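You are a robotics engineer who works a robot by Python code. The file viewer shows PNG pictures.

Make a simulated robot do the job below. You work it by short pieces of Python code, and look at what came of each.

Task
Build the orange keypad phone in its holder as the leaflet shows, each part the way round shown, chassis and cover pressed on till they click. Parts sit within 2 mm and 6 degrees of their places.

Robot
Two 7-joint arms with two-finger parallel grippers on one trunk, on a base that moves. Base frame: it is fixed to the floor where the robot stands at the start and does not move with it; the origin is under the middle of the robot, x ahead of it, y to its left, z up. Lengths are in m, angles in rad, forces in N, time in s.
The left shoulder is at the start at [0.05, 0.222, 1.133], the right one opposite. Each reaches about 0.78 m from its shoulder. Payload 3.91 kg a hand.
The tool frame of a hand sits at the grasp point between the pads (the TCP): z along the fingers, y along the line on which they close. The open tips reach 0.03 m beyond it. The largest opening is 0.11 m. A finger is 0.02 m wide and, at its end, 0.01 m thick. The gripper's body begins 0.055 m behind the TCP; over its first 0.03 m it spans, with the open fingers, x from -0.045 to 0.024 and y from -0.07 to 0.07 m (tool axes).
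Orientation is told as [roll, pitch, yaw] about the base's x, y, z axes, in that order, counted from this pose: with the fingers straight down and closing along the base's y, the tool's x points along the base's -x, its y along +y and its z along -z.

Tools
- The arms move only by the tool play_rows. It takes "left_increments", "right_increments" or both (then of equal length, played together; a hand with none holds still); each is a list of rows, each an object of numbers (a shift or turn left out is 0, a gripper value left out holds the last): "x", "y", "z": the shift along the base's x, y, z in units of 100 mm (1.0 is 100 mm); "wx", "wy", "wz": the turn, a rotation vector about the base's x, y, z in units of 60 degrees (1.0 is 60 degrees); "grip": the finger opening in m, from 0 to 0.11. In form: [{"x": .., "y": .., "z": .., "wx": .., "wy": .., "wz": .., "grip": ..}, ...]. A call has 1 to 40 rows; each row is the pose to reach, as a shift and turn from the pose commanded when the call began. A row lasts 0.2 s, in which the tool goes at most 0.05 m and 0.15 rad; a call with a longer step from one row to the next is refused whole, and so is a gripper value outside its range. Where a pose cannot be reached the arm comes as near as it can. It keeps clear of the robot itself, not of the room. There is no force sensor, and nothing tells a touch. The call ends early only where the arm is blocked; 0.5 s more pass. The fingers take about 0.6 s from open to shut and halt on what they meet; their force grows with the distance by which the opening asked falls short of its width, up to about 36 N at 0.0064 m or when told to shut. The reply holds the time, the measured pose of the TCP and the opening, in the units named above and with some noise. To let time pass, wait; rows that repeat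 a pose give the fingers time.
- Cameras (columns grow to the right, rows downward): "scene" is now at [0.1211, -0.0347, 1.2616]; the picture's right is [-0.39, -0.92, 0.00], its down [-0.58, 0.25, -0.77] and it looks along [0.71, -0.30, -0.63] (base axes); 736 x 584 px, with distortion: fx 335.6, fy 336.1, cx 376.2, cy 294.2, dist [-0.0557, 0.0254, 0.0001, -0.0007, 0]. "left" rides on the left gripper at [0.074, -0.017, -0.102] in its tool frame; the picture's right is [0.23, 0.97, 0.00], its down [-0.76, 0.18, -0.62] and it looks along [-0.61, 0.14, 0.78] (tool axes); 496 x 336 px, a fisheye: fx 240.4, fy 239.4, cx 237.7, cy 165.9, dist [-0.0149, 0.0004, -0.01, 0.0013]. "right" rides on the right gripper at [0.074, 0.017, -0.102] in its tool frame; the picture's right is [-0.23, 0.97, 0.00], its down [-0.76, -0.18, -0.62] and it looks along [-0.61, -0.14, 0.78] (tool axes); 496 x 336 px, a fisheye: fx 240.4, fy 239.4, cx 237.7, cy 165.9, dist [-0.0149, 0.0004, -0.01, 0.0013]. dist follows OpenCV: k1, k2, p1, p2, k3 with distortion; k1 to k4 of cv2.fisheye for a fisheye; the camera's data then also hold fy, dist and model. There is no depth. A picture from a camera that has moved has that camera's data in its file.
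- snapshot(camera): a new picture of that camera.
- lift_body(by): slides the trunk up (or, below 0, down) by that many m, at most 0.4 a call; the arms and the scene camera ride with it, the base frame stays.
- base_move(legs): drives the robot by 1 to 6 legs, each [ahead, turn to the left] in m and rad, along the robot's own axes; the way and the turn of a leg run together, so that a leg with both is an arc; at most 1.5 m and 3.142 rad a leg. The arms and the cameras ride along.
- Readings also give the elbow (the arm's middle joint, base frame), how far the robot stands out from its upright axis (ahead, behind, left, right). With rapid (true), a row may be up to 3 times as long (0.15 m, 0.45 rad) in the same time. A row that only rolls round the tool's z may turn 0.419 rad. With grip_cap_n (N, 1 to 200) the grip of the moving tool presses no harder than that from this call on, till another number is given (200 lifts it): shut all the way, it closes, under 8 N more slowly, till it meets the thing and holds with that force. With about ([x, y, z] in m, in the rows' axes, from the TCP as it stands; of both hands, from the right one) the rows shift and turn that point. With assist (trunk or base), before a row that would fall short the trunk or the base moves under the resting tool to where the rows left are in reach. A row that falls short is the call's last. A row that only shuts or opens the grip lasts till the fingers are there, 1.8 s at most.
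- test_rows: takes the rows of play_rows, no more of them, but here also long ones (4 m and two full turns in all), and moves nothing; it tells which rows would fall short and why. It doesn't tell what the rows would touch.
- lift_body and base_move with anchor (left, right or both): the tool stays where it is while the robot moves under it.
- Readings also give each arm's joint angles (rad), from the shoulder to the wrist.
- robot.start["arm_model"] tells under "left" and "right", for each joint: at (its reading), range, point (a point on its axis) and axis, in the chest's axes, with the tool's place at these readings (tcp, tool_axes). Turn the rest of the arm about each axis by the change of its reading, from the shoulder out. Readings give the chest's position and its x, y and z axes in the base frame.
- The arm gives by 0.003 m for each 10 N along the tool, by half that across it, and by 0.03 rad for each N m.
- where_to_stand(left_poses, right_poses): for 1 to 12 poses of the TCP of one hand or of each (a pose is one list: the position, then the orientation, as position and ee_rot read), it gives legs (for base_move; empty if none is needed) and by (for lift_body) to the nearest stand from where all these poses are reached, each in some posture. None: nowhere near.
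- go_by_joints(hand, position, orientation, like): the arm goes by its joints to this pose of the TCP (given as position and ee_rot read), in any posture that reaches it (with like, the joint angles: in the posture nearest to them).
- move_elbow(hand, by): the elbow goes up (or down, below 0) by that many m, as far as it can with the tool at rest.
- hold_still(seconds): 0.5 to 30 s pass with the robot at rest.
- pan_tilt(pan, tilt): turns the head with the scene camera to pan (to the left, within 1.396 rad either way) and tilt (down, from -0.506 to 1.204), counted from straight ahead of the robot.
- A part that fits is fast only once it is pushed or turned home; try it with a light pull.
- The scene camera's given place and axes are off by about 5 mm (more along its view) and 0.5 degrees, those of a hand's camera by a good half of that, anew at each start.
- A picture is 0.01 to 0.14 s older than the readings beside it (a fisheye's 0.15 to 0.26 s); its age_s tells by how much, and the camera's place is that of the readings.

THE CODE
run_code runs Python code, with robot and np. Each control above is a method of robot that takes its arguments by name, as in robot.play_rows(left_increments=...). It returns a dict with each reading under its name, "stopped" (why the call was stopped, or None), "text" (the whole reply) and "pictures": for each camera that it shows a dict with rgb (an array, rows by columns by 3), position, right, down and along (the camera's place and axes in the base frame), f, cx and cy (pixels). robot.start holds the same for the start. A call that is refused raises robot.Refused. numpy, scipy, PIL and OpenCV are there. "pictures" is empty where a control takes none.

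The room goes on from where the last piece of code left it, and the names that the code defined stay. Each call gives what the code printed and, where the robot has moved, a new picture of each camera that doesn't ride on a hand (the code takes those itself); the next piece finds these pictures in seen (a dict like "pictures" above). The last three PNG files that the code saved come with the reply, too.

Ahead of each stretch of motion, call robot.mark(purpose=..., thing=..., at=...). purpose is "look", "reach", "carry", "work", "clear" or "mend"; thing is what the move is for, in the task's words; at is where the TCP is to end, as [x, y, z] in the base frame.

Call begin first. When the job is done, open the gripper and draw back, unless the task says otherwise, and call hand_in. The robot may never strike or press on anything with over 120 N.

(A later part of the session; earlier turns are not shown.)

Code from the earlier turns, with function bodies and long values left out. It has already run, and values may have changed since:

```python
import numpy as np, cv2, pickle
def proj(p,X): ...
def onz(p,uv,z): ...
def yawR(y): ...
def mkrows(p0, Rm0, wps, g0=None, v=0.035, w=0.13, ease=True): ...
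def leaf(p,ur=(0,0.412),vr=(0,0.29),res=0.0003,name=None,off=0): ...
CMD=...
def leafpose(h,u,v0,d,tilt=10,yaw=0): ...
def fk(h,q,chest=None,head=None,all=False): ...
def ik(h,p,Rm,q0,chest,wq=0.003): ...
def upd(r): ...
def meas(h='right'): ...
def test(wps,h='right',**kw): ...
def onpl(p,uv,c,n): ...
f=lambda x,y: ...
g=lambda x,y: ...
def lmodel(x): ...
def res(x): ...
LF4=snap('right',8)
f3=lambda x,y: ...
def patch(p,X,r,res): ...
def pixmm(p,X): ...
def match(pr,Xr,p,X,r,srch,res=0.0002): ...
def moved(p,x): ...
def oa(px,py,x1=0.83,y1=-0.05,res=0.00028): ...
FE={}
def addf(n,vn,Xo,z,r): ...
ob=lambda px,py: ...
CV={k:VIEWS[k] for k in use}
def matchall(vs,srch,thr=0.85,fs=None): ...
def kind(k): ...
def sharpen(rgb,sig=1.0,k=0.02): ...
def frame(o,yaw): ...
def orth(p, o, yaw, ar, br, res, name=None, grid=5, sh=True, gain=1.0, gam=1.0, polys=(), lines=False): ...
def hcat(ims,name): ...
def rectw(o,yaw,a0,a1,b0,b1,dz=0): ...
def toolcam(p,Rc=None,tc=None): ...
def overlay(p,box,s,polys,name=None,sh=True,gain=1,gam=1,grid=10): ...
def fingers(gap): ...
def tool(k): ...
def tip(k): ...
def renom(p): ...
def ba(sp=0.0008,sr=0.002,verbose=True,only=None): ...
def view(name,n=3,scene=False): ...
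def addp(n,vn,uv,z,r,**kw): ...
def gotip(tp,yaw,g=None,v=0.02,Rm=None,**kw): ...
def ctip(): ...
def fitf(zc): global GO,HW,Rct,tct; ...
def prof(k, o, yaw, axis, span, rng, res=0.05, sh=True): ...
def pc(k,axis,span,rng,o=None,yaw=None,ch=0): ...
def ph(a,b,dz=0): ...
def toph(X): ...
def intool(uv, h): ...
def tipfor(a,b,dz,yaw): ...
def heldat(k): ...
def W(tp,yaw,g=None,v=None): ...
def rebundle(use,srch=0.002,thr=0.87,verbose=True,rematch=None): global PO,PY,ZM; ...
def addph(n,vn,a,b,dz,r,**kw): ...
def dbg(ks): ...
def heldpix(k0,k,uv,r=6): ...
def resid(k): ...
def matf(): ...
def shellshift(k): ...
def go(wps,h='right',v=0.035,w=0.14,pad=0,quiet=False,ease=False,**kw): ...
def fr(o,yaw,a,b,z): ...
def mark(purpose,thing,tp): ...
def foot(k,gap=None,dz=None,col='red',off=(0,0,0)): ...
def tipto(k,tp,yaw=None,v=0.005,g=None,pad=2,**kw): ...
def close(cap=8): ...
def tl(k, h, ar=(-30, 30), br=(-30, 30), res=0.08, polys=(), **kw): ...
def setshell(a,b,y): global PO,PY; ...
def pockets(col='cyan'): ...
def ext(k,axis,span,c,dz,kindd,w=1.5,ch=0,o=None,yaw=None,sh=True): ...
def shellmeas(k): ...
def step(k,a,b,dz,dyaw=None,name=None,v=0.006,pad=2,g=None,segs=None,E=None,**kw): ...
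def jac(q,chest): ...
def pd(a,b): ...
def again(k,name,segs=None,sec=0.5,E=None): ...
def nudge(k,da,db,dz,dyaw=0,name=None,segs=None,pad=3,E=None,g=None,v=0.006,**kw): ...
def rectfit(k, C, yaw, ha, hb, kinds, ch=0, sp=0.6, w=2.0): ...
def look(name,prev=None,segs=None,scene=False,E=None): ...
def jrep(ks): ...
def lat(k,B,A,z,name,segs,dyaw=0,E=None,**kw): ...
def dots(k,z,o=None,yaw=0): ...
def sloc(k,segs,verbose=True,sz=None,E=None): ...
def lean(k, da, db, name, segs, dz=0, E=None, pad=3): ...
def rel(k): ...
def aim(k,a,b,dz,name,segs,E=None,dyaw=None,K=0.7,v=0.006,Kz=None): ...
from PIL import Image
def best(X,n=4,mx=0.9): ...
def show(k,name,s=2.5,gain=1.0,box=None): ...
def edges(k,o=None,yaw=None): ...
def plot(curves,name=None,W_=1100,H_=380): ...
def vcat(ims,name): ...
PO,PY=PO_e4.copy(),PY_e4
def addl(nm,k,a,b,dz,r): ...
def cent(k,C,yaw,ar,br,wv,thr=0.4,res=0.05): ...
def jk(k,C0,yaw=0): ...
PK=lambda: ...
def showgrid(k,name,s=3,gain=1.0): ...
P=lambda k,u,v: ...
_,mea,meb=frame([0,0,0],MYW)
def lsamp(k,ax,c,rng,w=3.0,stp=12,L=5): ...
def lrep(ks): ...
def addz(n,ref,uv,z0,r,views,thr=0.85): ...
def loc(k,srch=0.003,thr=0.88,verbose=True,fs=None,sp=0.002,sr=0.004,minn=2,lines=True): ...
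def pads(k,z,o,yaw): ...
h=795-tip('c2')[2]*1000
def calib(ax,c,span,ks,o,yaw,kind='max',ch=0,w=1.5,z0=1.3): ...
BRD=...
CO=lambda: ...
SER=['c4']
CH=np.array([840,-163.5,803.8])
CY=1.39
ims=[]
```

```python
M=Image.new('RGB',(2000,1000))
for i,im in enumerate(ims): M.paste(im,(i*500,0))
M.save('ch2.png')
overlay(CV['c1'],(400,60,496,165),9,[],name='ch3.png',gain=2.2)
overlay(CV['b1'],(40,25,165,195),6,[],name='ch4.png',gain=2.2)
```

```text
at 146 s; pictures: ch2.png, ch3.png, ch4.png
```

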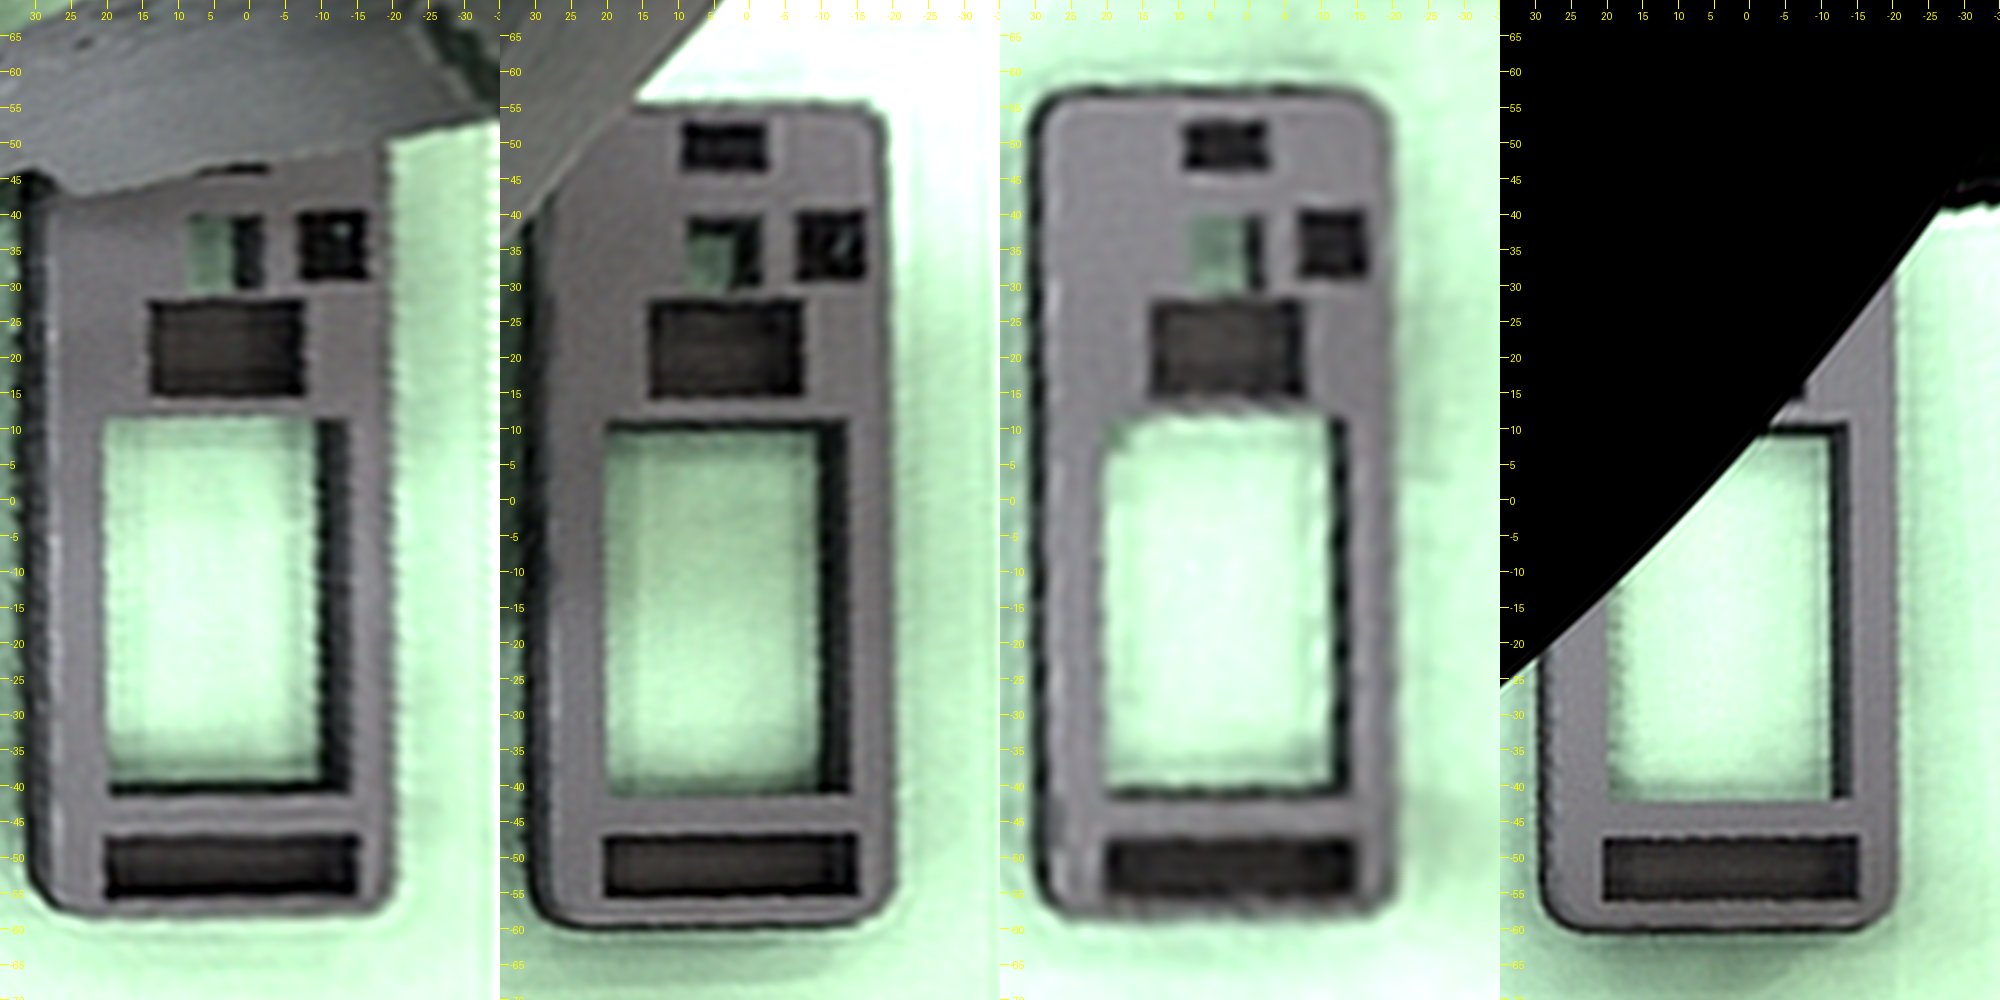

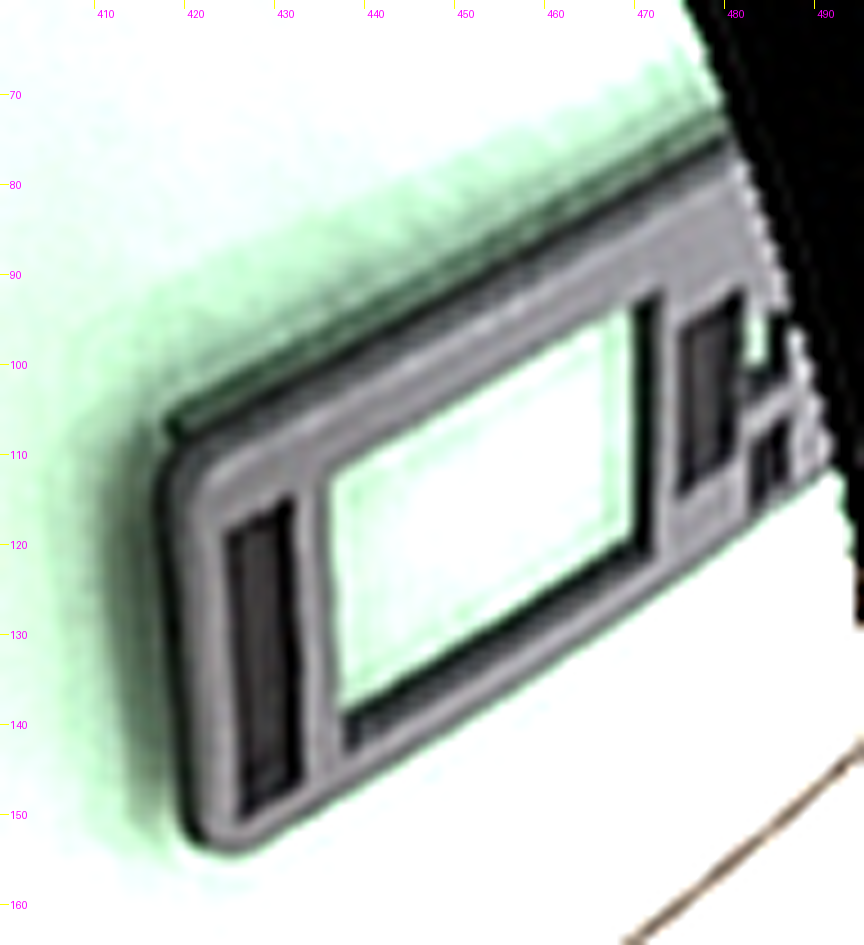

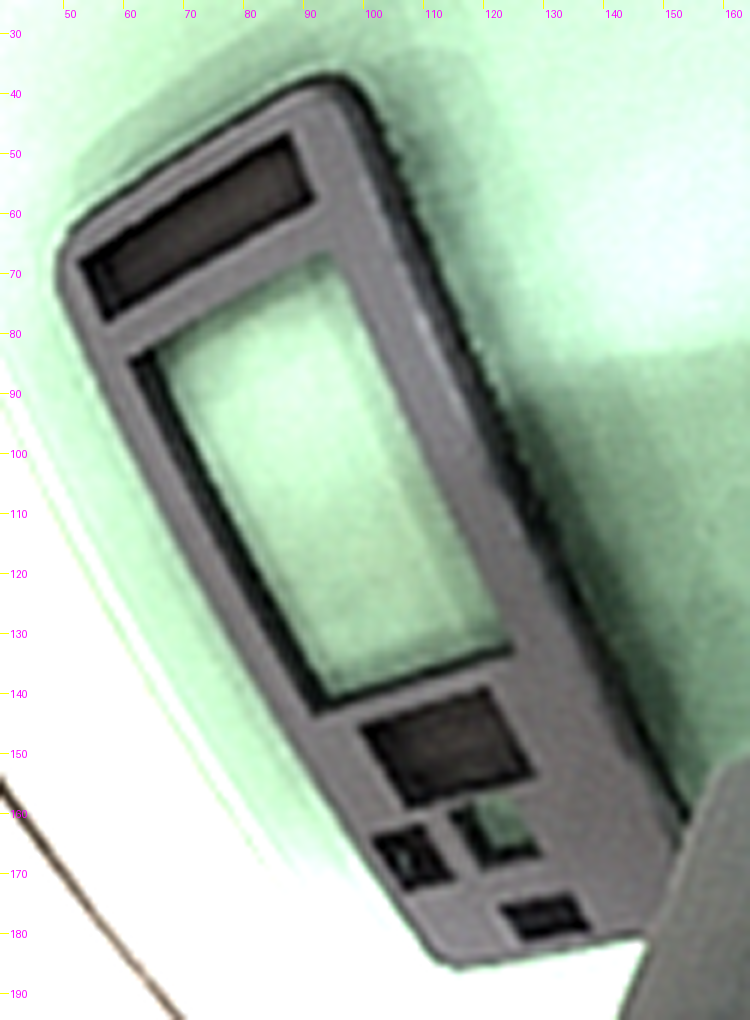

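```python
_,cea,ceb=frame([0,0,0],CY)
L=[]
for k,c in CV.items():
    if k.endswith('_t') or k.endswith('_s'): continue
    for nm,X in [('bot',CH-58*cea+3*ceb),('mid',CH+26*ceb)]:
        uv=proj(c,X/1000)[0]; d=X-c['position']*1000
        if 10<uv[0]<486 and 10<uv[1]<175 and d@c['along']>0 and np.hypot(uv[0]-238,uv[1]-166)<250: L.append((nm,k,np.round([d@cea/-d[2],d@ceb/-d[2]],2).tolist(),int(np.linalg.norm(d)),uv.round().tolist()))
for l in sorted(L): print(l)
```

```text
('bot', 'R2', [0.35, -0.57], 438, [284.0, 139.0])
('bot', 'b1', [-0.07, -0.81], 173, [68.0, 54.0])
('bot', 'b2', [-0.08, -0.87], 168, [60.0, 57.0])
('bot', 'b3', [-0.08, -0.88], 168, [60.0, 58.0])
('bot', 'c1', [0.68, -1.09], 215, [424.0, 136.0])
('bot', 'c2', [0.74, -1.17], 209, [433.0, 139.0])
('bot', 'c3', [0.74, -1.17], 209, [433.0, 139.0])
('bot', 'e1', [-0.64, -0.87], 193, [59.0, 114.0])
('bot', 'e2', [-0.72, -0.94], 185, [50.0, 121.0])
('bot', 'e3', [-0.72, -0.94], 185, [50.0, 121.0])
('bot', 'j1', [-0.05, -0.49], 143, [328.0, 76.0])
('bot', 'j2', [-0.03, -0.56], 137, [338.0, 84.0])
('bot', 'j3', [-0.03, -0.56], 137, [338.0, 84.0])
('bot', 'j3b', [-0.03, -0.56], 137, [338.0, 84.0])
('bot', 'j4', [-0.03, -0.56], 137, [338.0, 84.0])
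('bot', 'j5', [-0.03, -0.56], 137, [338.0, 84.0])
('bot', 'v1', [-0.43, -0.57], 270, [176.0, 143.0])
('mid', 'R2', [0.51, -0.51], 449, [317.0, 134.0])
('mid', 'b1', [0.36, -0.64], 166, [126.0, 118.0])
('mid', 'b2', [0.38, -0.69], 160, [120.0, 123.0])
('mid', 'b3', [0.38, -0.7], 161, [120.0, 123.0])
('mid', 'c1', [1.12, -0.92], 232, [466.0, 89.0])
('mid', 'c2', [1.22, -0.98], 227, [475.0, 91.0])
('mid', 'c3', [1.22, -0.98], 227, [475.0, 91.0])
('mid', 'd1', [0.78, 0.05], 163, [84.0, 77.0])
('mid', 'd2', [0.86, 0.07], 157, [75.0, 85.0])
('mid', 'e1', [-0.2, -0.7], 162, [131.0, 118.0])
('mid', 'e2', [-0.23, -0.75], 151, [124.0, 125.0])
('mid', 'e3', [-0.23, -0.75], 152, [124.0, 125.0])
('mid', 'v1', [-0.17, -0.47], 245, [221.0, 114.0])
('mid', 'v2', [0.5, -0.88], 248, [353.0, 160.0])
at 146 s; pictures: none, as the robot has not moved
```

```python
for k in ['d1','d2']: loc(k)
ims=[orth(CV[k],CH/1000,CY,(-72,65),(-30,38),0.14,gain=2.0) for k in ['d1','d2','c1','e2']]
hcat(ims,'ch2.png')
def calib2(nm,ax,c,span,ks,kind,ch=1,w=1.5,o=None,yaw=None):
    o=CH if o is None else o; yaw=CY if yaw is None else yaw
    _,ea,eb=frame([0,0,0],yaw); out=[]
    for k in ks:
        cc=c[k] if isinstance(c,dict) else c
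        m=ext(k,ax,span,cc,0,kind,w=w,ch=ch,o=np.array(o)/1000,yaw=yaw)
        if m is None: continue
        d=CV[k]['position']*1000-o; out.append((k,round((m-(d@ea if ax=='a' else d@eb))/d[2],2),m))
    print(nm,[(k,float(s),float(m)) for k,s,m in out])
ks=['e1','b1','v1','j1','d1','d2','c1']
calib2('L out','b',29.5,(-45,-25),ks,'up',w=3.2)
calib2('R out','b',-20.5,(-45,-25),ks,'down',w=2.5)
calib2('B out','a',-60.5,(-10,15),ks,'down',w=4)
calib2('T out','a',56.5,(-10,10),['b1','b2','v1','d1','d2'],'up',w=3)
calib2('bay L','b',19.5,(-35,-15),ks,'down',w=2.5)
calib2('bay R top','b',-14,(-35,-15),ks,'down',w=1.5,ch=0)
calib2('bay R bot','b',-11.5,(-35,-15),ks,'up',w=3)
calib2('bay B','a',-41,(-5,15),ks,'up',w=3)
calib2('bay T','a',9.5,(-5,15),ks,'down',w=4)
```

```text
d1 2 L med 0.13 tip [ 735.52 -228.29  798.39] tip-cmd [-1.07  1.2   0.39] rot [-3.1 -0.   3.6] read-cmd [ 0.4  1.3 -0.5] bad []
d2 2 L med 0.1 tip [ 736.14 -229.87  789.3 ] tip-cmd [-1.69  0.97  1.21] rot [-2.  -0.2  4.4] read-cmd [-0.9  1.4 -0.9] bad []
L out [('e1', -0.65, 32.32), ('b1', -0.6, 31.84), ('v1', -0.44, 30.64), ('j1', -0.28, 29.88), ('d1', 0.07, 27.92), ('d2', 0.08, 27.82), ('c1', -0.87, 32.48)]
R out [('e1', -1.05, -20.58), ('b1', -0.99, -20.6), ('v1', -0.68, -20.84), ('j1', -0.68, -20.94), ('d1', -0.29, -18.14), ('d2', -0.32, -20.38), ('c1', -1.27, -20.58)]
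B out [('e1', -0.65, -58.74), ('b1', -0.09, -60.36), ('v1', -0.44, -59.16), ('j1', -0.07, -60.8), ('d1', 0.29, -62.12), ('d2', 0.33, -62.14), ('c1', 0.69, -56.74)]
T out [('b1', 0.78, 56.08), ('b2', 0.82, 56.02), ('v1', 0.09, 58.22), ('d1', 1.21, 55.8), ('d2', 1.31, 55.74)]
bay L [('e1', -0.74, 20.06), ('b1', -0.69, 20.14), ('v1', -0.49, 20.18), ('j1', -0.38, 17.8), ('d1', -0.0, 18.38), ('d2', 0.0, 18.36), ('c1', -0.96, 19.96)]
bay R top [('e1', -1.0, -14.22), ('b1', -0.94, -14.14), ('v1', -0.65, -14.1), ('j1', -0.63, -14.28), ('d1', -0.26, -14.48), ('d2', -0.27, -14.52), ('c1', -1.22, -14.68)]
bay R bot [('e1', -0.97, -9.5), ('b1', -0.91, -9.64), ('v1', -0.64, -11.4), ('j1', -0.6, -11.22), ('d1', -0.25, -13.22), ('d2', -0.26, -13.3), ('c1', -1.18, -8.8)]
bay B [('e1', -0.5, -39.38), ('b1', 0.07, -38.46), ('v1', -0.35, -39.98), ('j1', 0.08, -42.1), ('d1', 0.45, -41.84), ('d2', 0.5, -41.66), ('c1', 0.8, -42.24)]
bay T [('e1', -0.11, 11.54), ('b1', 0.43, 9.48), ('v1', -0.12, 11.5), ('j1', 0.47, 8.68), ('d1', 0.83, 7.3), ('d2', 0.9, 7.04), ('c1', 1.16, 5.8)]
at 146 s; pictures: ch2.png
```

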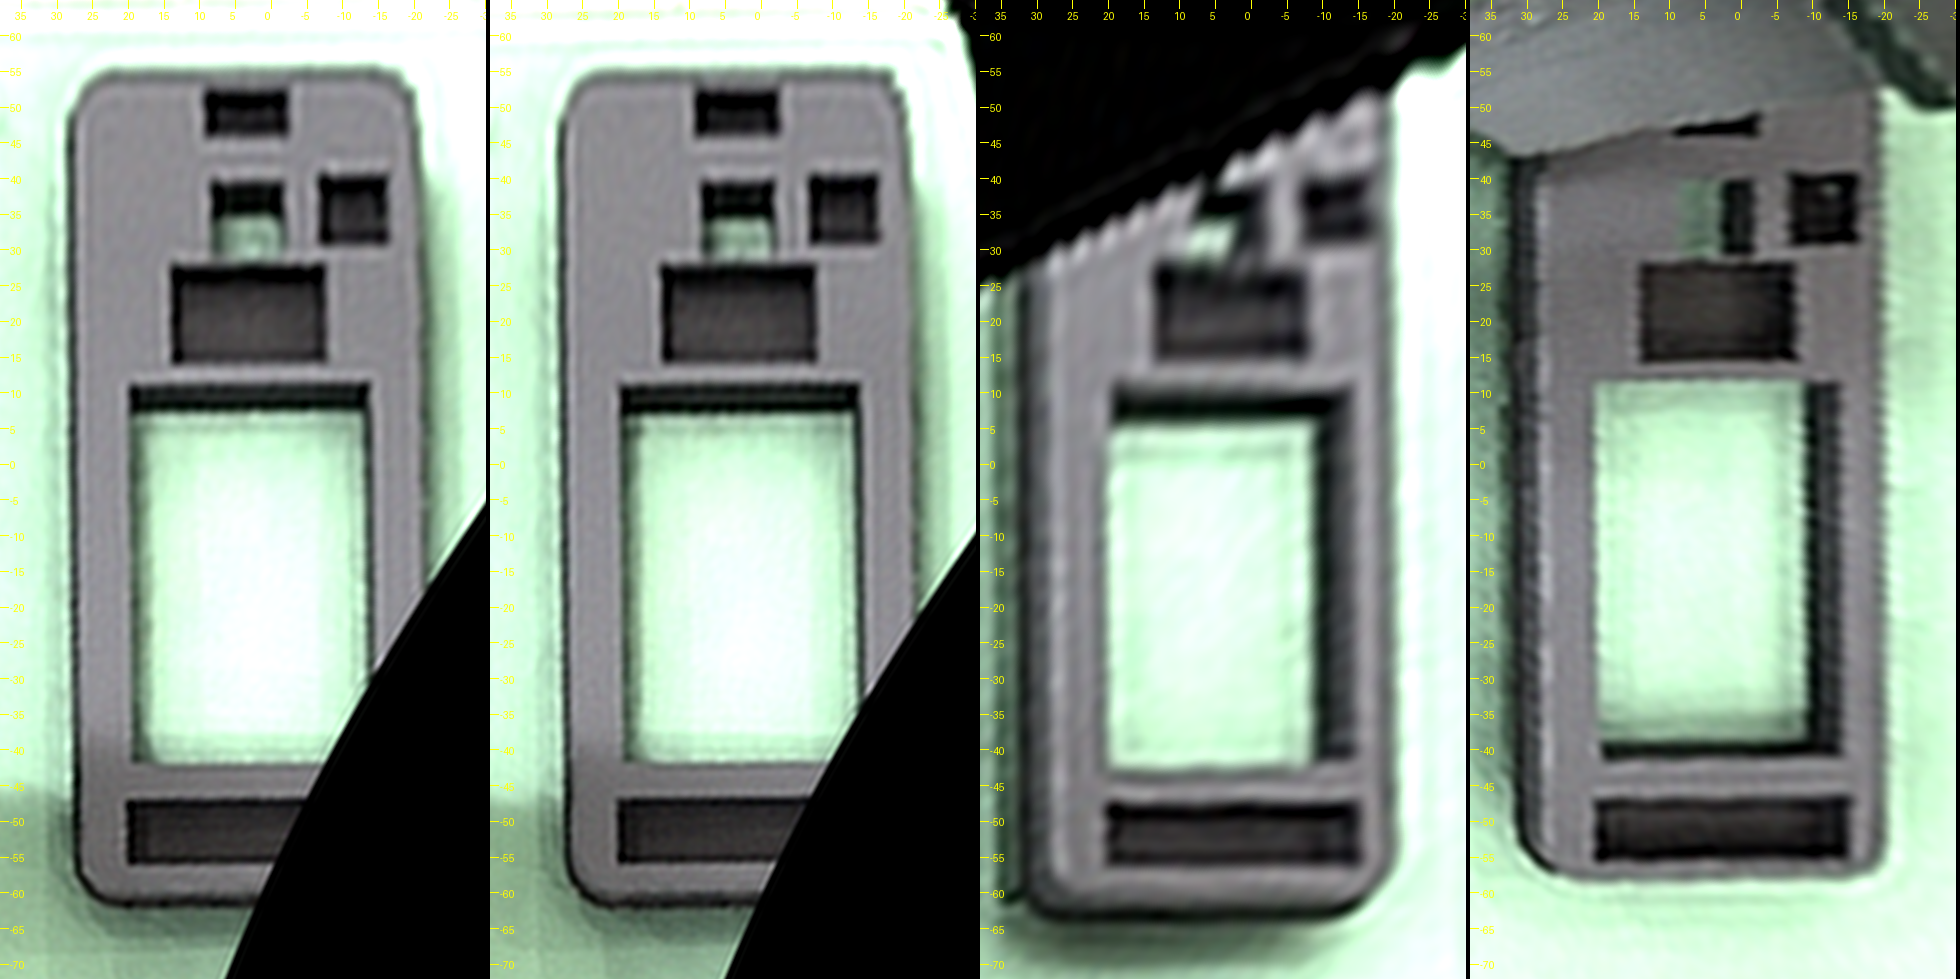

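```python
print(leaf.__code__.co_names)
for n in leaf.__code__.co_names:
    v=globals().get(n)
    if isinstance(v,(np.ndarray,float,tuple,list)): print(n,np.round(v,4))
print(onz(CV['b1'],np.array([[3/2.5,228/2.5],[120/2.5,428/2.5],[218/2.5,545/2.5]]),0.786)*1000@mea)
print(onz(CV['j1'],np.array([[1003/2.5,402/2.5],[1180/2.5,150/2.5]]),0.786)*1000)
```

```text
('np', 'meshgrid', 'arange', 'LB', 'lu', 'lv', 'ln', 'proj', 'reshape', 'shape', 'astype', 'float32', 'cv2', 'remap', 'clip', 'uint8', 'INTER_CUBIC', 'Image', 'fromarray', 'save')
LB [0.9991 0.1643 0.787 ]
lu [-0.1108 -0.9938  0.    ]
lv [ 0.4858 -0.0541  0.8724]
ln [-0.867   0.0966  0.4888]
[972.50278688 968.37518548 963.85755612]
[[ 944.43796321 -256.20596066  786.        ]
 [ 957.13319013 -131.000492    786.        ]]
at 146 s; pictures: none, as the robot has not moved
```

```python
yw=1.392; Ch=fr(CH,CY,-1.3,2.95,803.8); print(Ch); T=np.array([Ch[0],Ch[1],812])+[1.3,0.5,0.3]
c=ctip()
wps=[W(c+[0,0,10],CMD['right'][1],0.013,0.015),W([745,-220,838],0.6,0.059),W(T+[-5,-3,14],yw,0.059),W(T,yw,None,0.015)]
print(test(wps))
mark('reach','chassis',[T[0],T[1],799.5])
r=go(wps,pad=2,grip_cap_n=20)
look('h1')
showgrid('h1','e1.png',2.5)
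orth(CV['h1'],Ch/1000,yw,(-68,68),(-45,45),0.13,name='e1o.png',polys=foot('h1',dz=803.8),gain=1.8)
```

```text
[ 836.86432573 -164.24836278  803.8       ]
every row is in reach
t 149.5 stop None err [-0.5 -0.2 -1.5] rerr [-0.002  0.     0.001] gap 0.0588 q [ 1.49  0.52 -1.33  1.1   1.42 -1.73 -0.58] chest z 1.0045 tilt [0.0, 0.0]
h1 3 KL med 0.48 tip [ 835.96 -164.33  811.87] tip-cmd [-2.21 -0.58 -0.43] rot [-0.8  2.4  0. ] read-cmd [-0.5 -0.2 -1.5] bad []
at 150 s; pictures: scene, e1.png, e1o.png
```

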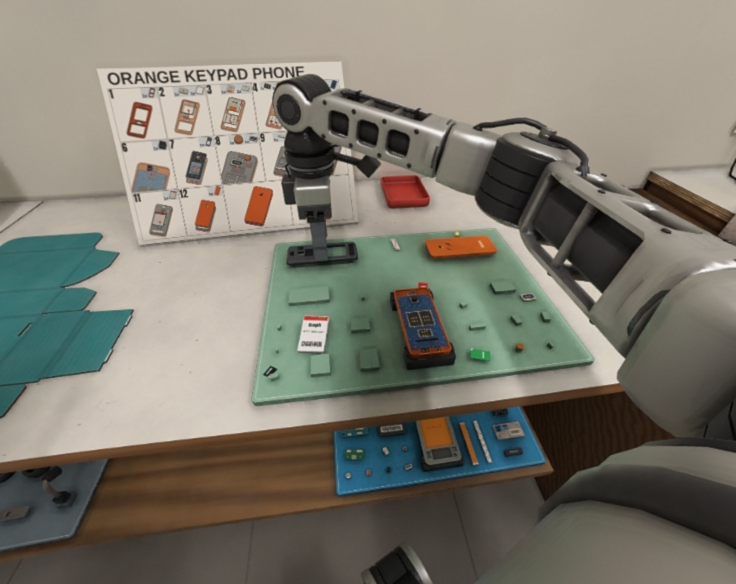

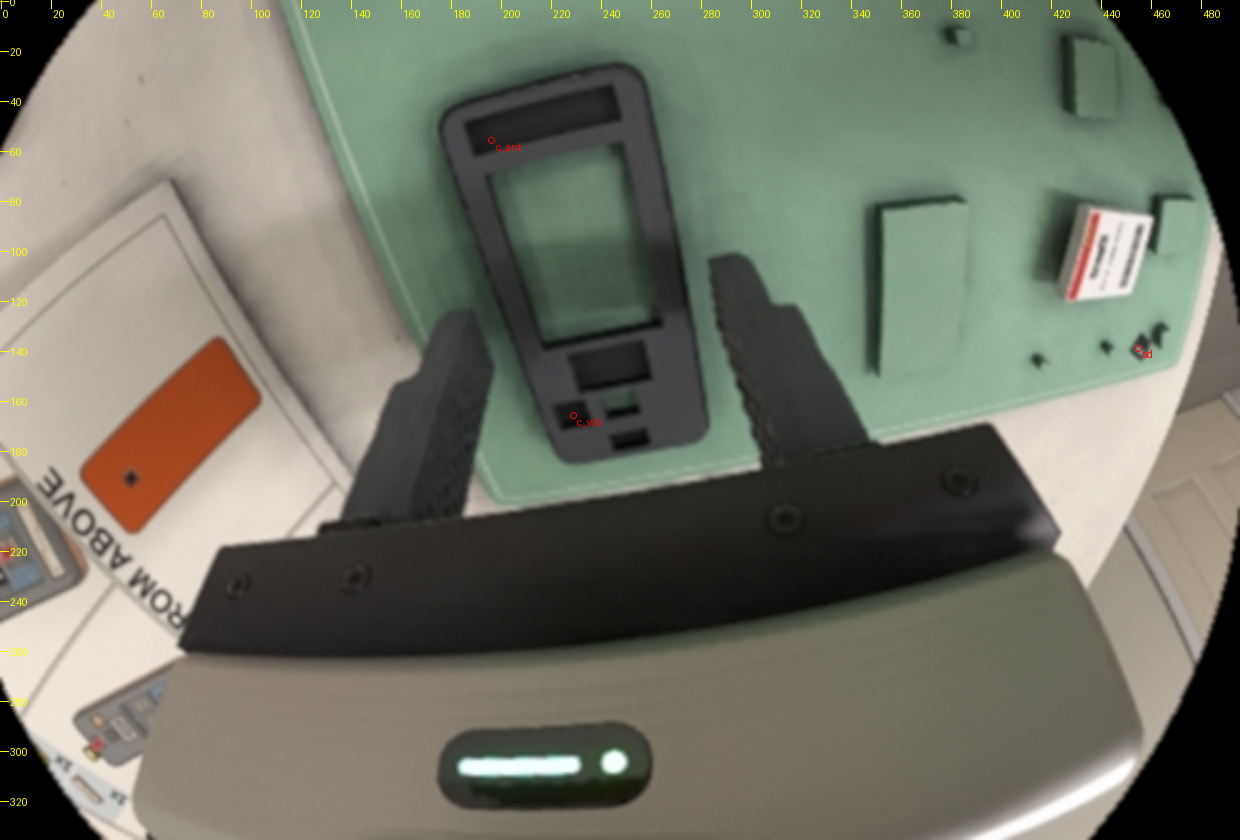

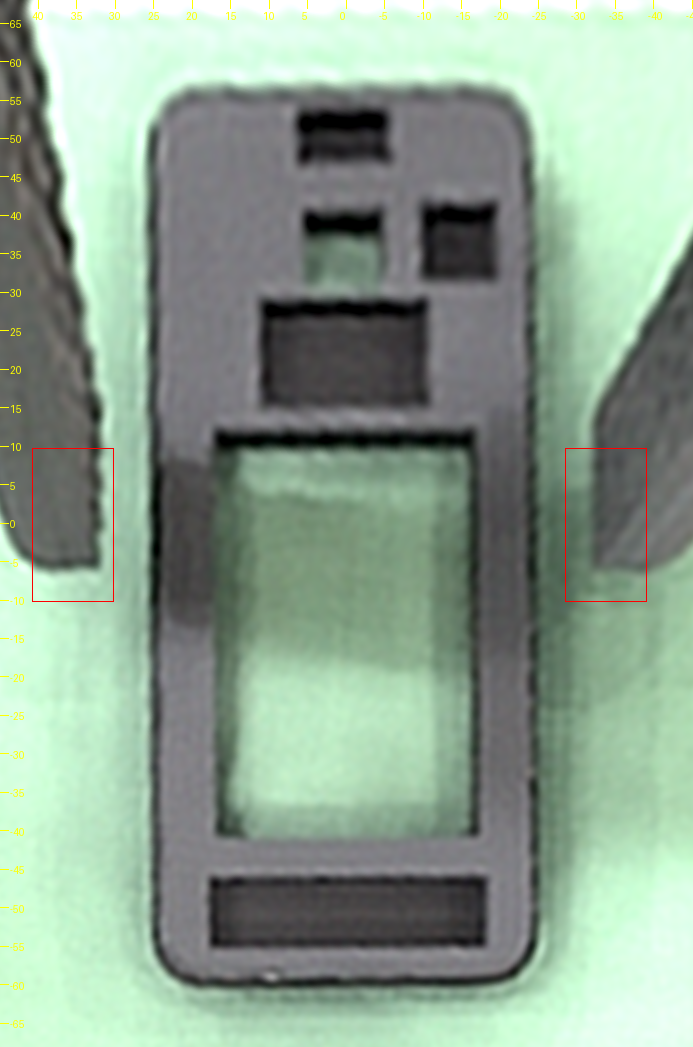

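```python
ks=['h1','b1','b2','e1','e2','v1','d1']
yw=1.3965
CHE={}
for nm,ax,c,sp,kd in [('bayL','b',17.2,(-35,-15),'up'),('bayR','b',-17.2,(-35,-15),'down'),('bayT','a',12.5,(-12,12),'up'),('antT','a',-45.8,(-14,14),'up'),('antB','a',-55,(-14,14),'down'),('antL','b',17.8,(-53,-48),'up'),('antR','b',-18,(-53,-48),'down'),('spT','a',29.4,(6.5,9.5),'up'),('spB','a',15.3,(-8,8),'down'),('spL','b',11,(17,26),'up'),('spR','b',-10.8,(17,26),'down'),('vbT','a',41.7,(-17.5,-12),'up'),('vbB','a',31.7,(-17.5,-12),'down'),('vbL','b',-9.8,(34,40),'up'),('vbR','b',-19.6,(34,40),'down'),('ldT','a',54,(-4,4),'up'),('ldB','a',47,(-4,4),'down'),('ldL','b',6.3,(48.5,52),'up'),('ldR','b',-5.7,(48.5,52),'down'),('cmT','a',41,(-3,3),'up'),('cmR','b',-5,(38,40),'down')]:
    r_=calib(ax,c,sp,ks,Ch,yw,kind=kd,ch=0,w=1.3,z0=0); print(nm,r_)
for k in ['h1']:
    print([ext(k,'b',s,24.8,-2,'up',ch=1,o=Ch/1000,yaw=yw) for s in [(-50,-35),(-35,-15),(15,30),(30,48)]],[ext(k,'b',s,-24.8,-2,'down',ch=1,o=Ch/1000,yaw=yw) for s in [(-50,-35),(-35,-15),(15,30),(30,48)]],ext(k,'a',(-15,15),-59.5,-5,'down',ch=1,o=Ch/1000,yaw=yw),ext(k,'a',(-15,15),57,-0.6,'up',ch=1,o=Ch/1000,yaw=yw))
    d=CV[k]['position']*1000-Ch; _,ea,eb=frame([0,0,0],yw); print(d@ea,d@eb,d[2])
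leaf(CV['h1'],(0.28,0.415),(0.0,0.1),0.0001,name='lfab.png')
```

```text
bayL (np.float64(17.04), np.float64(0.58), [0.17, -0.67, -0.6, 1.82, -0.57, -0.17])
bayR (np.float64(-17.39), np.float64(-0.49), [-0.05, 0.0, 0.05, -0.12, -0.02, 0.19, -0.04])
bayT (np.float64(11.76), np.float64(0.96), [-0.51, 0.32, 0.2, -0.09, -0.0, 0.08])
antT (np.float64(-45.58), np.float64(-0.09), [-0.3, 0.14, 0.16, 0.01, 0.17, -0.31, 0.12])
antB (np.float64(-54.64), np.float64(-0.63), [-0.5, 0.22, 0.22, -0.04, 0.1, -0.17, 0.18])
antL (np.float64(17.86), np.float64(-0.05), [0.18, 0.05, 0.09, -0.15, -0.04, 0.1, -0.22])
antR (np.float64(-18.13), np.float64(-0.37), [-0.03, 0.01, 0.05, -0.07, -0.02, 0.04])
spT (np.float64(29.43), np.float64(-0.39), [-0.43, 0.31, 0.26, -0.25, 0.13, -0.01, -0.02])
spB (np.float64(15.61), np.float64(-0.63), [-0.4, 0.12, 0.15, -0.15, -0.01, 0.16, 0.14])
spL (np.float64(10.99), np.float64(-0.17), [0.1, 0.04, 0.13, -0.09, 0.02, -0.16, -0.04])
spR (np.float64(-10.81), np.float64(-0.18), [0.08, 0.01, 0.12, -0.08, -0.03, -0.04, -0.07])
vbT (np.float64(41.75), np.float64(-0.27), [-0.41, 0.11, 0.18, -0.1, 0.08, 0.02, 0.13])
vbB (np.float64(31.99), np.float64(-0.32), [-0.34, 0.01, 0.12, -0.07, 0.03, 0.07, 0.17])
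vbL (np.float64(-9.98), np.float64(-0.14), [-0.04, 0.1, 0.15, -0.15, -0.02, -0.12, 0.09])
vbR (np.float64(-19.72), np.float64(-0.41), [-0.02, 0.0, 0.16, -0.04, -0.01, -0.21, 0.13])
ldT (np.float64(54.92), np.float64(-1.34), [-0.27, -0.02, 0.02, 0.42, 0.13, -0.41, 0.13])
ldB (np.float64(47.19), np.float64(-0.01), [-0.16, 0.1, 0.12, -0.43, 0.27, 0.09, -0.01])
ldL (np.float64(6.05), np.float64(0.34), [-0.02, 0.45, 0.51, -0.29, -0.59, -0.02, -0.04])
ldR (np.float64(-5.7), np.float64(0.02), [-0.01, 0.06, 0.14, 0.1, -0.22, -0.09, 0.03])
cmT (np.float64(41.04), np.float64(-0.43), [-0.54, -0.0, 0.17, 0.08, 0.04, -0.02, 0.28])
cmR (np.float64(-4.9), np.float64(0.04), [0.06, 0.09, 0.17, -0.09, -0.08, -0.14, -0.02])
[25.66, 25.68, 25.8, 25.82] [-25.52, -25.52, -25.44, -25.38] -59.92 57.48
-72.62525248266093 16.900909281891757 142.307330123253
at 150 s; pictures: lfab.png
```

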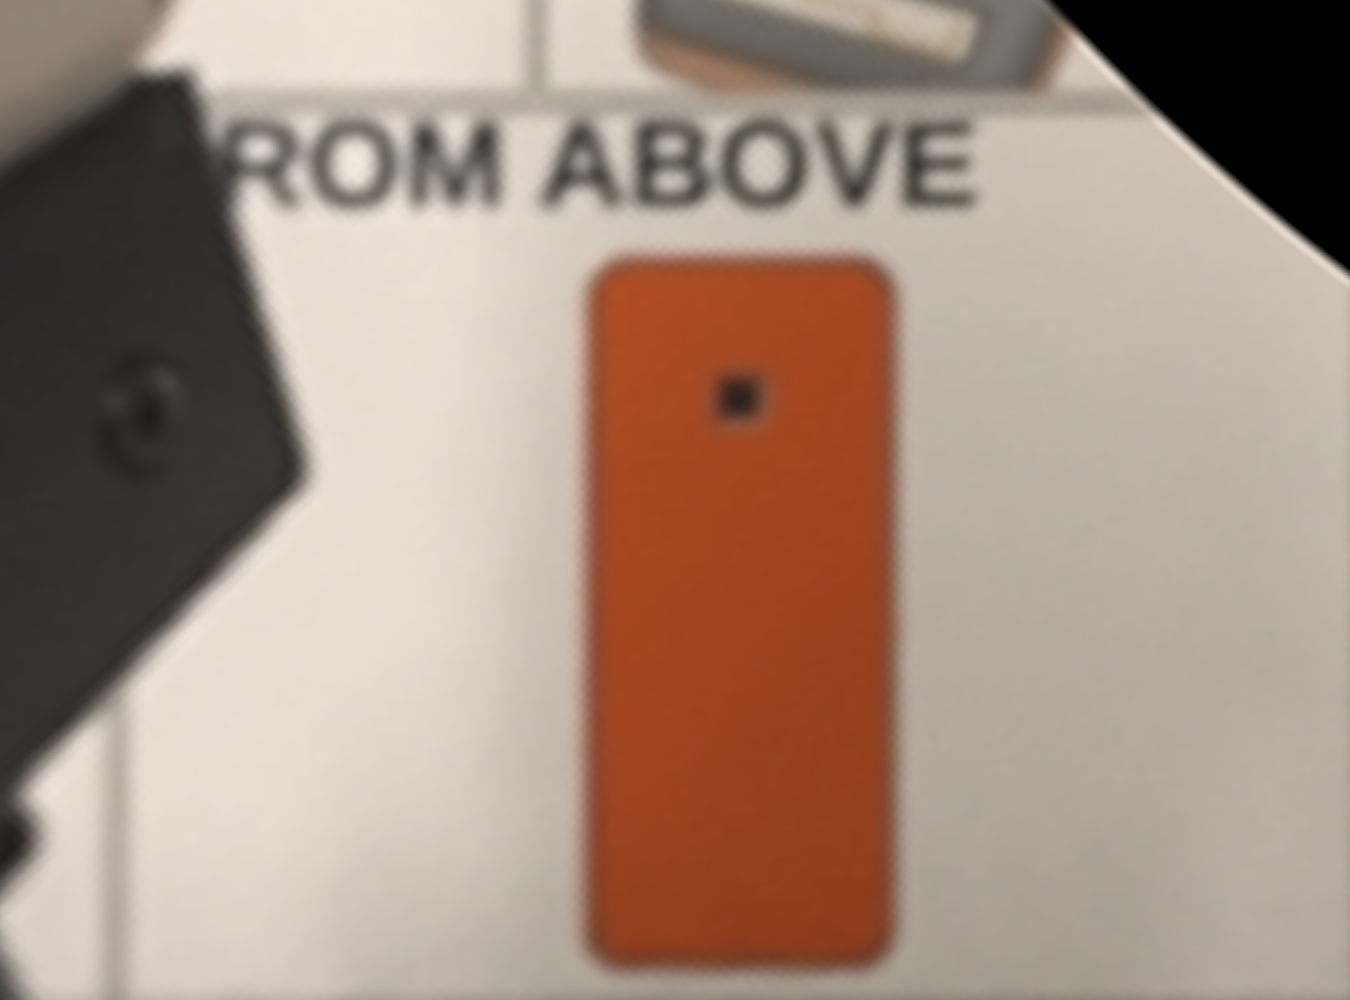

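```python
T=fr(Ch,yw,-0.5,0.1,799.2)
tipto('h1',T,yaw=yw,v=0.01,g=0.0555,pad=2)
look('h2','h1')
h=803.5-tip('h2')[2]*1000; print(h)
tl('h2',h,(-66,62),(-42,42),0.12,gain=1.8,name='e3t.png')
```

```text
move [  0.72  -0.39 -12.67]
t 150.4 stop None err [-0.4  0.4 -1.7] rerr [-0.002  0.001 -0.003] gap 0.0557 q [ 1.47  0.52 -1.33  1.11  1.41 -1.7  -0.58] chest z 1.0045 tilt [0.0, 0.0]
h2 3 KL med 0.55 tip [ 836.81 -165.69  799.07] tip-cmd [-2.08 -1.54 -0.56] rot [ 1.7  1.1 -4.1] read-cmd [-0.4  0.4 -1.7] bad []
4.433982870014006
at 150 s; pictures: scene, e3t.png
```

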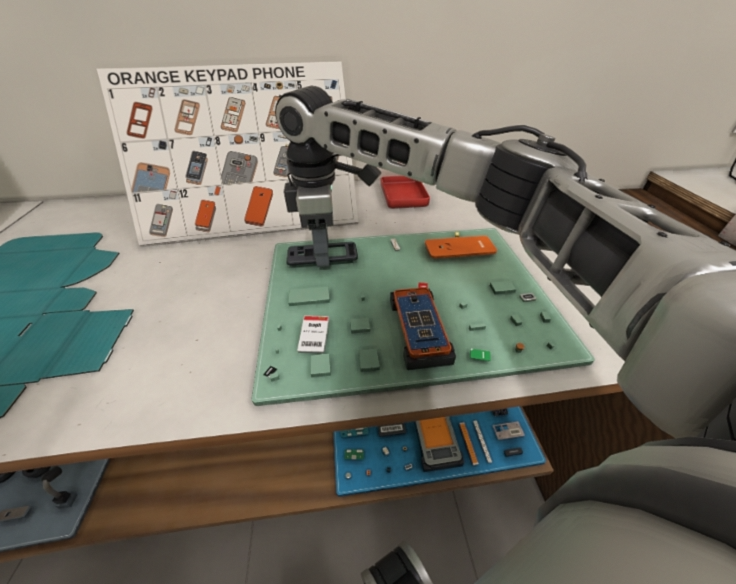

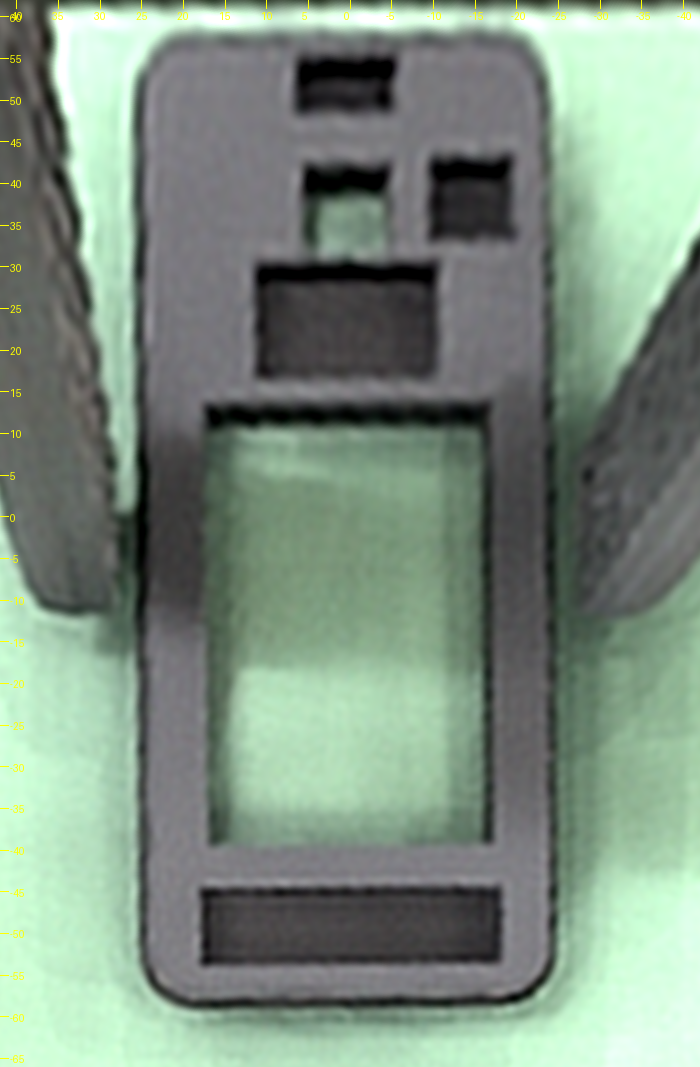

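```python
for n in ['c_led','c_vib','c_ant']: FE[n]['gone']=True
CE=dict(antT=('a',-45.55,0,'up',0),antB=('a',-54.65,0,'down',0),spT=('a',29.4,0,'up',0),spB=('a',15.5,0,'down',0),vbT=('a',41.75,0,'up',0),vbB=('a',32.0,0,'down',0),ldT=('a',54.2,0,'up',0),ldB=('a',47.35,0,'down',0),bayT=('a',12.35,0,'up',0),
 antL=('b',18.0,0,'up',0),antR=('b',-18.05,0,'down',0),spL=('b',10.92,0,'up',0),spR=('b',-10.88,0,'down',0),vbL=('b',-10.05,0,'up',0),vbR=('b',-19.7,0,'down',0),ldL=('b',5.9,0,'up',0),ldR=('b',-5.85,0,'down',0),bayR=('b',-17.3,0,'down',0))
CS=[('antT',2,15),('antT',-15,-2),('antB',2,15),('antB',-15,-2),('antL',-53,-47.5),('antR',-53,-47.5),('spB',-8,8),('spT',6.5,9.5),('spT',-9.5,-6.5),('spL',17,26),('spR',17,26),('vbT',-18,-12),('vbB',-18,-12),('vbL',34,40),('vbR',34,40),('ldB',-4,4),('ldT',-4,4),('ldL',48.5,52),('ldR',48.5,52),('bayT',-14,14),('bayR',-38,-20),('bayR',-20,8)]
def pfit(k,segs,E,o,yaw,sz=1.0,verbose=True,tilt=False):
    o=np.array(o,float); z0=o[2]
    for it in range(3):
        _,ea,eb=frame([0,0,0],yaw); d=CV[k]['position']*1000-o; cam=np.array([d@ea,d@eb,d[2]]); A=[];y=[];nm=[]
        for n,s0,s1 in segs:
            e=E[n]; ax,c,dz,kd=e[:4]; m=ext(k,ax,(s0,s1),c,dz,kd,w=1.8 if it==0 else 1.1,ch=e[4] if len(e)>4 else 0,o=o/1000,yaw=yaw)
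            if m is None: continue
            mid=(s0+s1)/2; hh=cam[2]-dz
            s=(c-cam[1 if ax=='b' else 0])/hh
            A.append([0,1,s,mid,s*mid,s*c] if ax=='b' else [1,0,s,-mid,s*c,s*mid]); y.append(m-c); nm.append(n)
        A=np.array(A); y=np.array(y); w=np.ones(len(y)); st=0.05 if (tilt and it==2) else 1e-6; pr=np.diag([1/3.,1/3.,1/sz,1/0.03,1/st,1/st]); p0=np.array([0,0,z0-o[2],0,0,0])
        for j in range(5):
            x=np.linalg.lstsq(np.r_[A*w[:,None]/0.12,pr],np.r_[y*w/0.12,pr@p0],rcond=None)[0]; r=y-A@x; w=1/np.sqrt(1+(r/0.25)**2)
        o=o+x[0]*ea+x[1]*eb+[0,0,x[2]]; yaw+=x[3]
    if verbose: print(k,'o',o.round(2),'yaw',round(yaw,4),('dz/da %.4f dz/db %.4f'%(x[4],x[5]) if tilt else ''),'n',len(r),'rms',np.sqrt(np.median(r**2)).round(2),'bad',['%s:%.2f'%(a,b) for a,b in zip(nm,r) if abs(b)>0.25])
    return o,yaw
go([W(ctip(),CMD['right'][1],0.0)],pad=2,grip_cap_n=20)
look('h3','h2')
for k in ['h2','h3']:
    tl(k,h); oc,yc=pfit(k+'_t',CS,CE,[1.3,0,h],0,sz=1); pfit(k+'_t',CS,CE,oc,yc,sz=1,tilt=True)
print([ext('h3_t','b',s,24.8,-2,'up',ch=1,o=oc/1000,yaw=yc) for s in [(-50,-35),(-35,-15),(15,30),(30,48)]],[ext('h3_t','b',s,-24.8,-2,'down',ch=1,o=oc/1000,yaw=yc) for s in [(-50,-35),(-35,-15),(15,30),(30,48)]],ext('h3_t','a',(-15,15),-59.5,-5,'down',ch=1,o=oc/1000,yaw=yc),ext('h3_t','a',(-15,15),57,-0.6,'up',ch=1,o=oc/1000,yaw=yc))
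```

```text
t 151.4 stop None err [-0.5  0.4 -2. ] rerr [-0.003  0.002  0.005] gap 0.0515 q [ 1.47  0.52 -1.33  1.11  1.41 -1.7  -0.59] chest z 1.0045 tilt [0.0, 0.0]
h3 1 KL med 0.51 tip [ 836.63 -165.85  798.77] tip-cmd [-2.26 -1.71 -0.86] rot [-1.3  1.9 -0.4] read-cmd [-0.5  0.4 -2. ] bad []
h2_t o [1.01 0.23 4.4 ] yaw 0.0082  n 22 rms 0.09 bad ['vbR:-0.29', 'bayT:0.30']
h2_t o [0.95 0.27 4.58] yaw 0.0072 dz/da -0.0043 dz/db -0.0063 n 22 rms 0.09 bad ['ldB:0.31', 'bayT:0.28']
h3_t o [ 1.05 -0.04  5.02] yaw -0.001  n 22 rms 0.09 bad ['spT:0.30', 'ldB:0.44', 'bayT:0.50']
h3_t o [0.9  0.   5.56] yaw -0.0009 dz/da -0.0052 dz/db 0.0218 n 22 rms 0.09 bad ['ldB:0.32', 'ldT:-0.26', 'bayT:0.34']
[25.72, 25.72, 25.74, 25.72] [-25.42, -25.46, -25.52, -25.34] -59.46 57.96
at 151 s; pictures: scene
```

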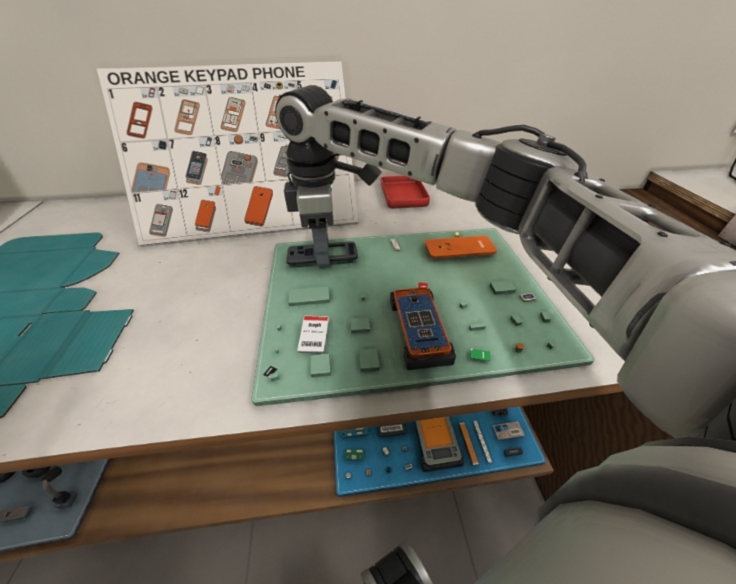

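```python
setshell(0.3,0.26,0.0028)
HELD=np.array([-1.0,-0.03,-5.0])
T=tipfor(-1.25,0,10.0,PY)-np.array([-0.4,0.6,0.6]); c=ctip()
wps=[W(c+[0,0,12],CMD['right'][1],None,0.012),W(c+[-10,-5,34],1.33,None,0.025),W([725,-220,840],0.55),W(T+[2,2,14],PY),W(T,PY,None,0.012)]
print(test(wps))
mark('carry','chassis',tipfor(-1.25,0,3,PY))
go(wps,pad=3,v=0.03)
CHF=[('simB',2,13),('simB',-13,-2),('simM',-14,4),('sdT',-6,6),('sdB',-6,6),('sdL',-32,-24),('sdR',-32,-24)]
look('h4',None,CHF)
tl('h4',5); oc,yc=pfit('h4_t',CS,CE,[1,0,5],0,sz=1); pfit('h4_t',CS,CE,oc,yc,sz=1,tilt=True)
showgrid('h4','e1.png',2.5)
orth(CV['h4'],PO+[0,0,.0027],PY,(-70,66),(-40,40),0.12,name='e4o.png',gain=1.6)
```

```text
every row is in reach
t 155.3 stop None err [ 0.3 -0.8 -0.4] rerr [ 0.003 -0.001  0.007] gap 0.0515 q [ 1.36  1.18 -1.21  2.2   1.6  -1.75  1.43] chest z 1.0064 tilt [0.0, 0.0]
h4 24 F med 0.2 tip [ 632.55 -258.59  819.92] tip-cmd [-0.52 -0.27  1.12] rot [ 3.7 -4.5  4.5] read-cmd [ 0.3 -0.8 -0.4] bad []
shell shift [ 0.13  0.36 -0.02] 0.0028 res simB:-0.00 simB:-0.03 simM:0.01 sdT:0.01 sdB:0.01 sdL:-0.00 sdR:-0.00
HELD at [-1.06 -0.99 15.54] 10.54 [ 0.0044 -0.0038  0.0045]
h4_t o [1.04 0.04 5.33] yaw -0.0015  n 22 rms 0.1 bad ['ldB:0.31', 'bayT:0.40']
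h4_t o [0.99 0.02 5.49] yaw -0.0005 dz/da 0.0008 dz/db 0.0193 n 22 rms 0.1 bad ['ldT:-0.40', 'bayT:0.33']
at 155 s; pictures: scene, e1.png, e4o.png
```

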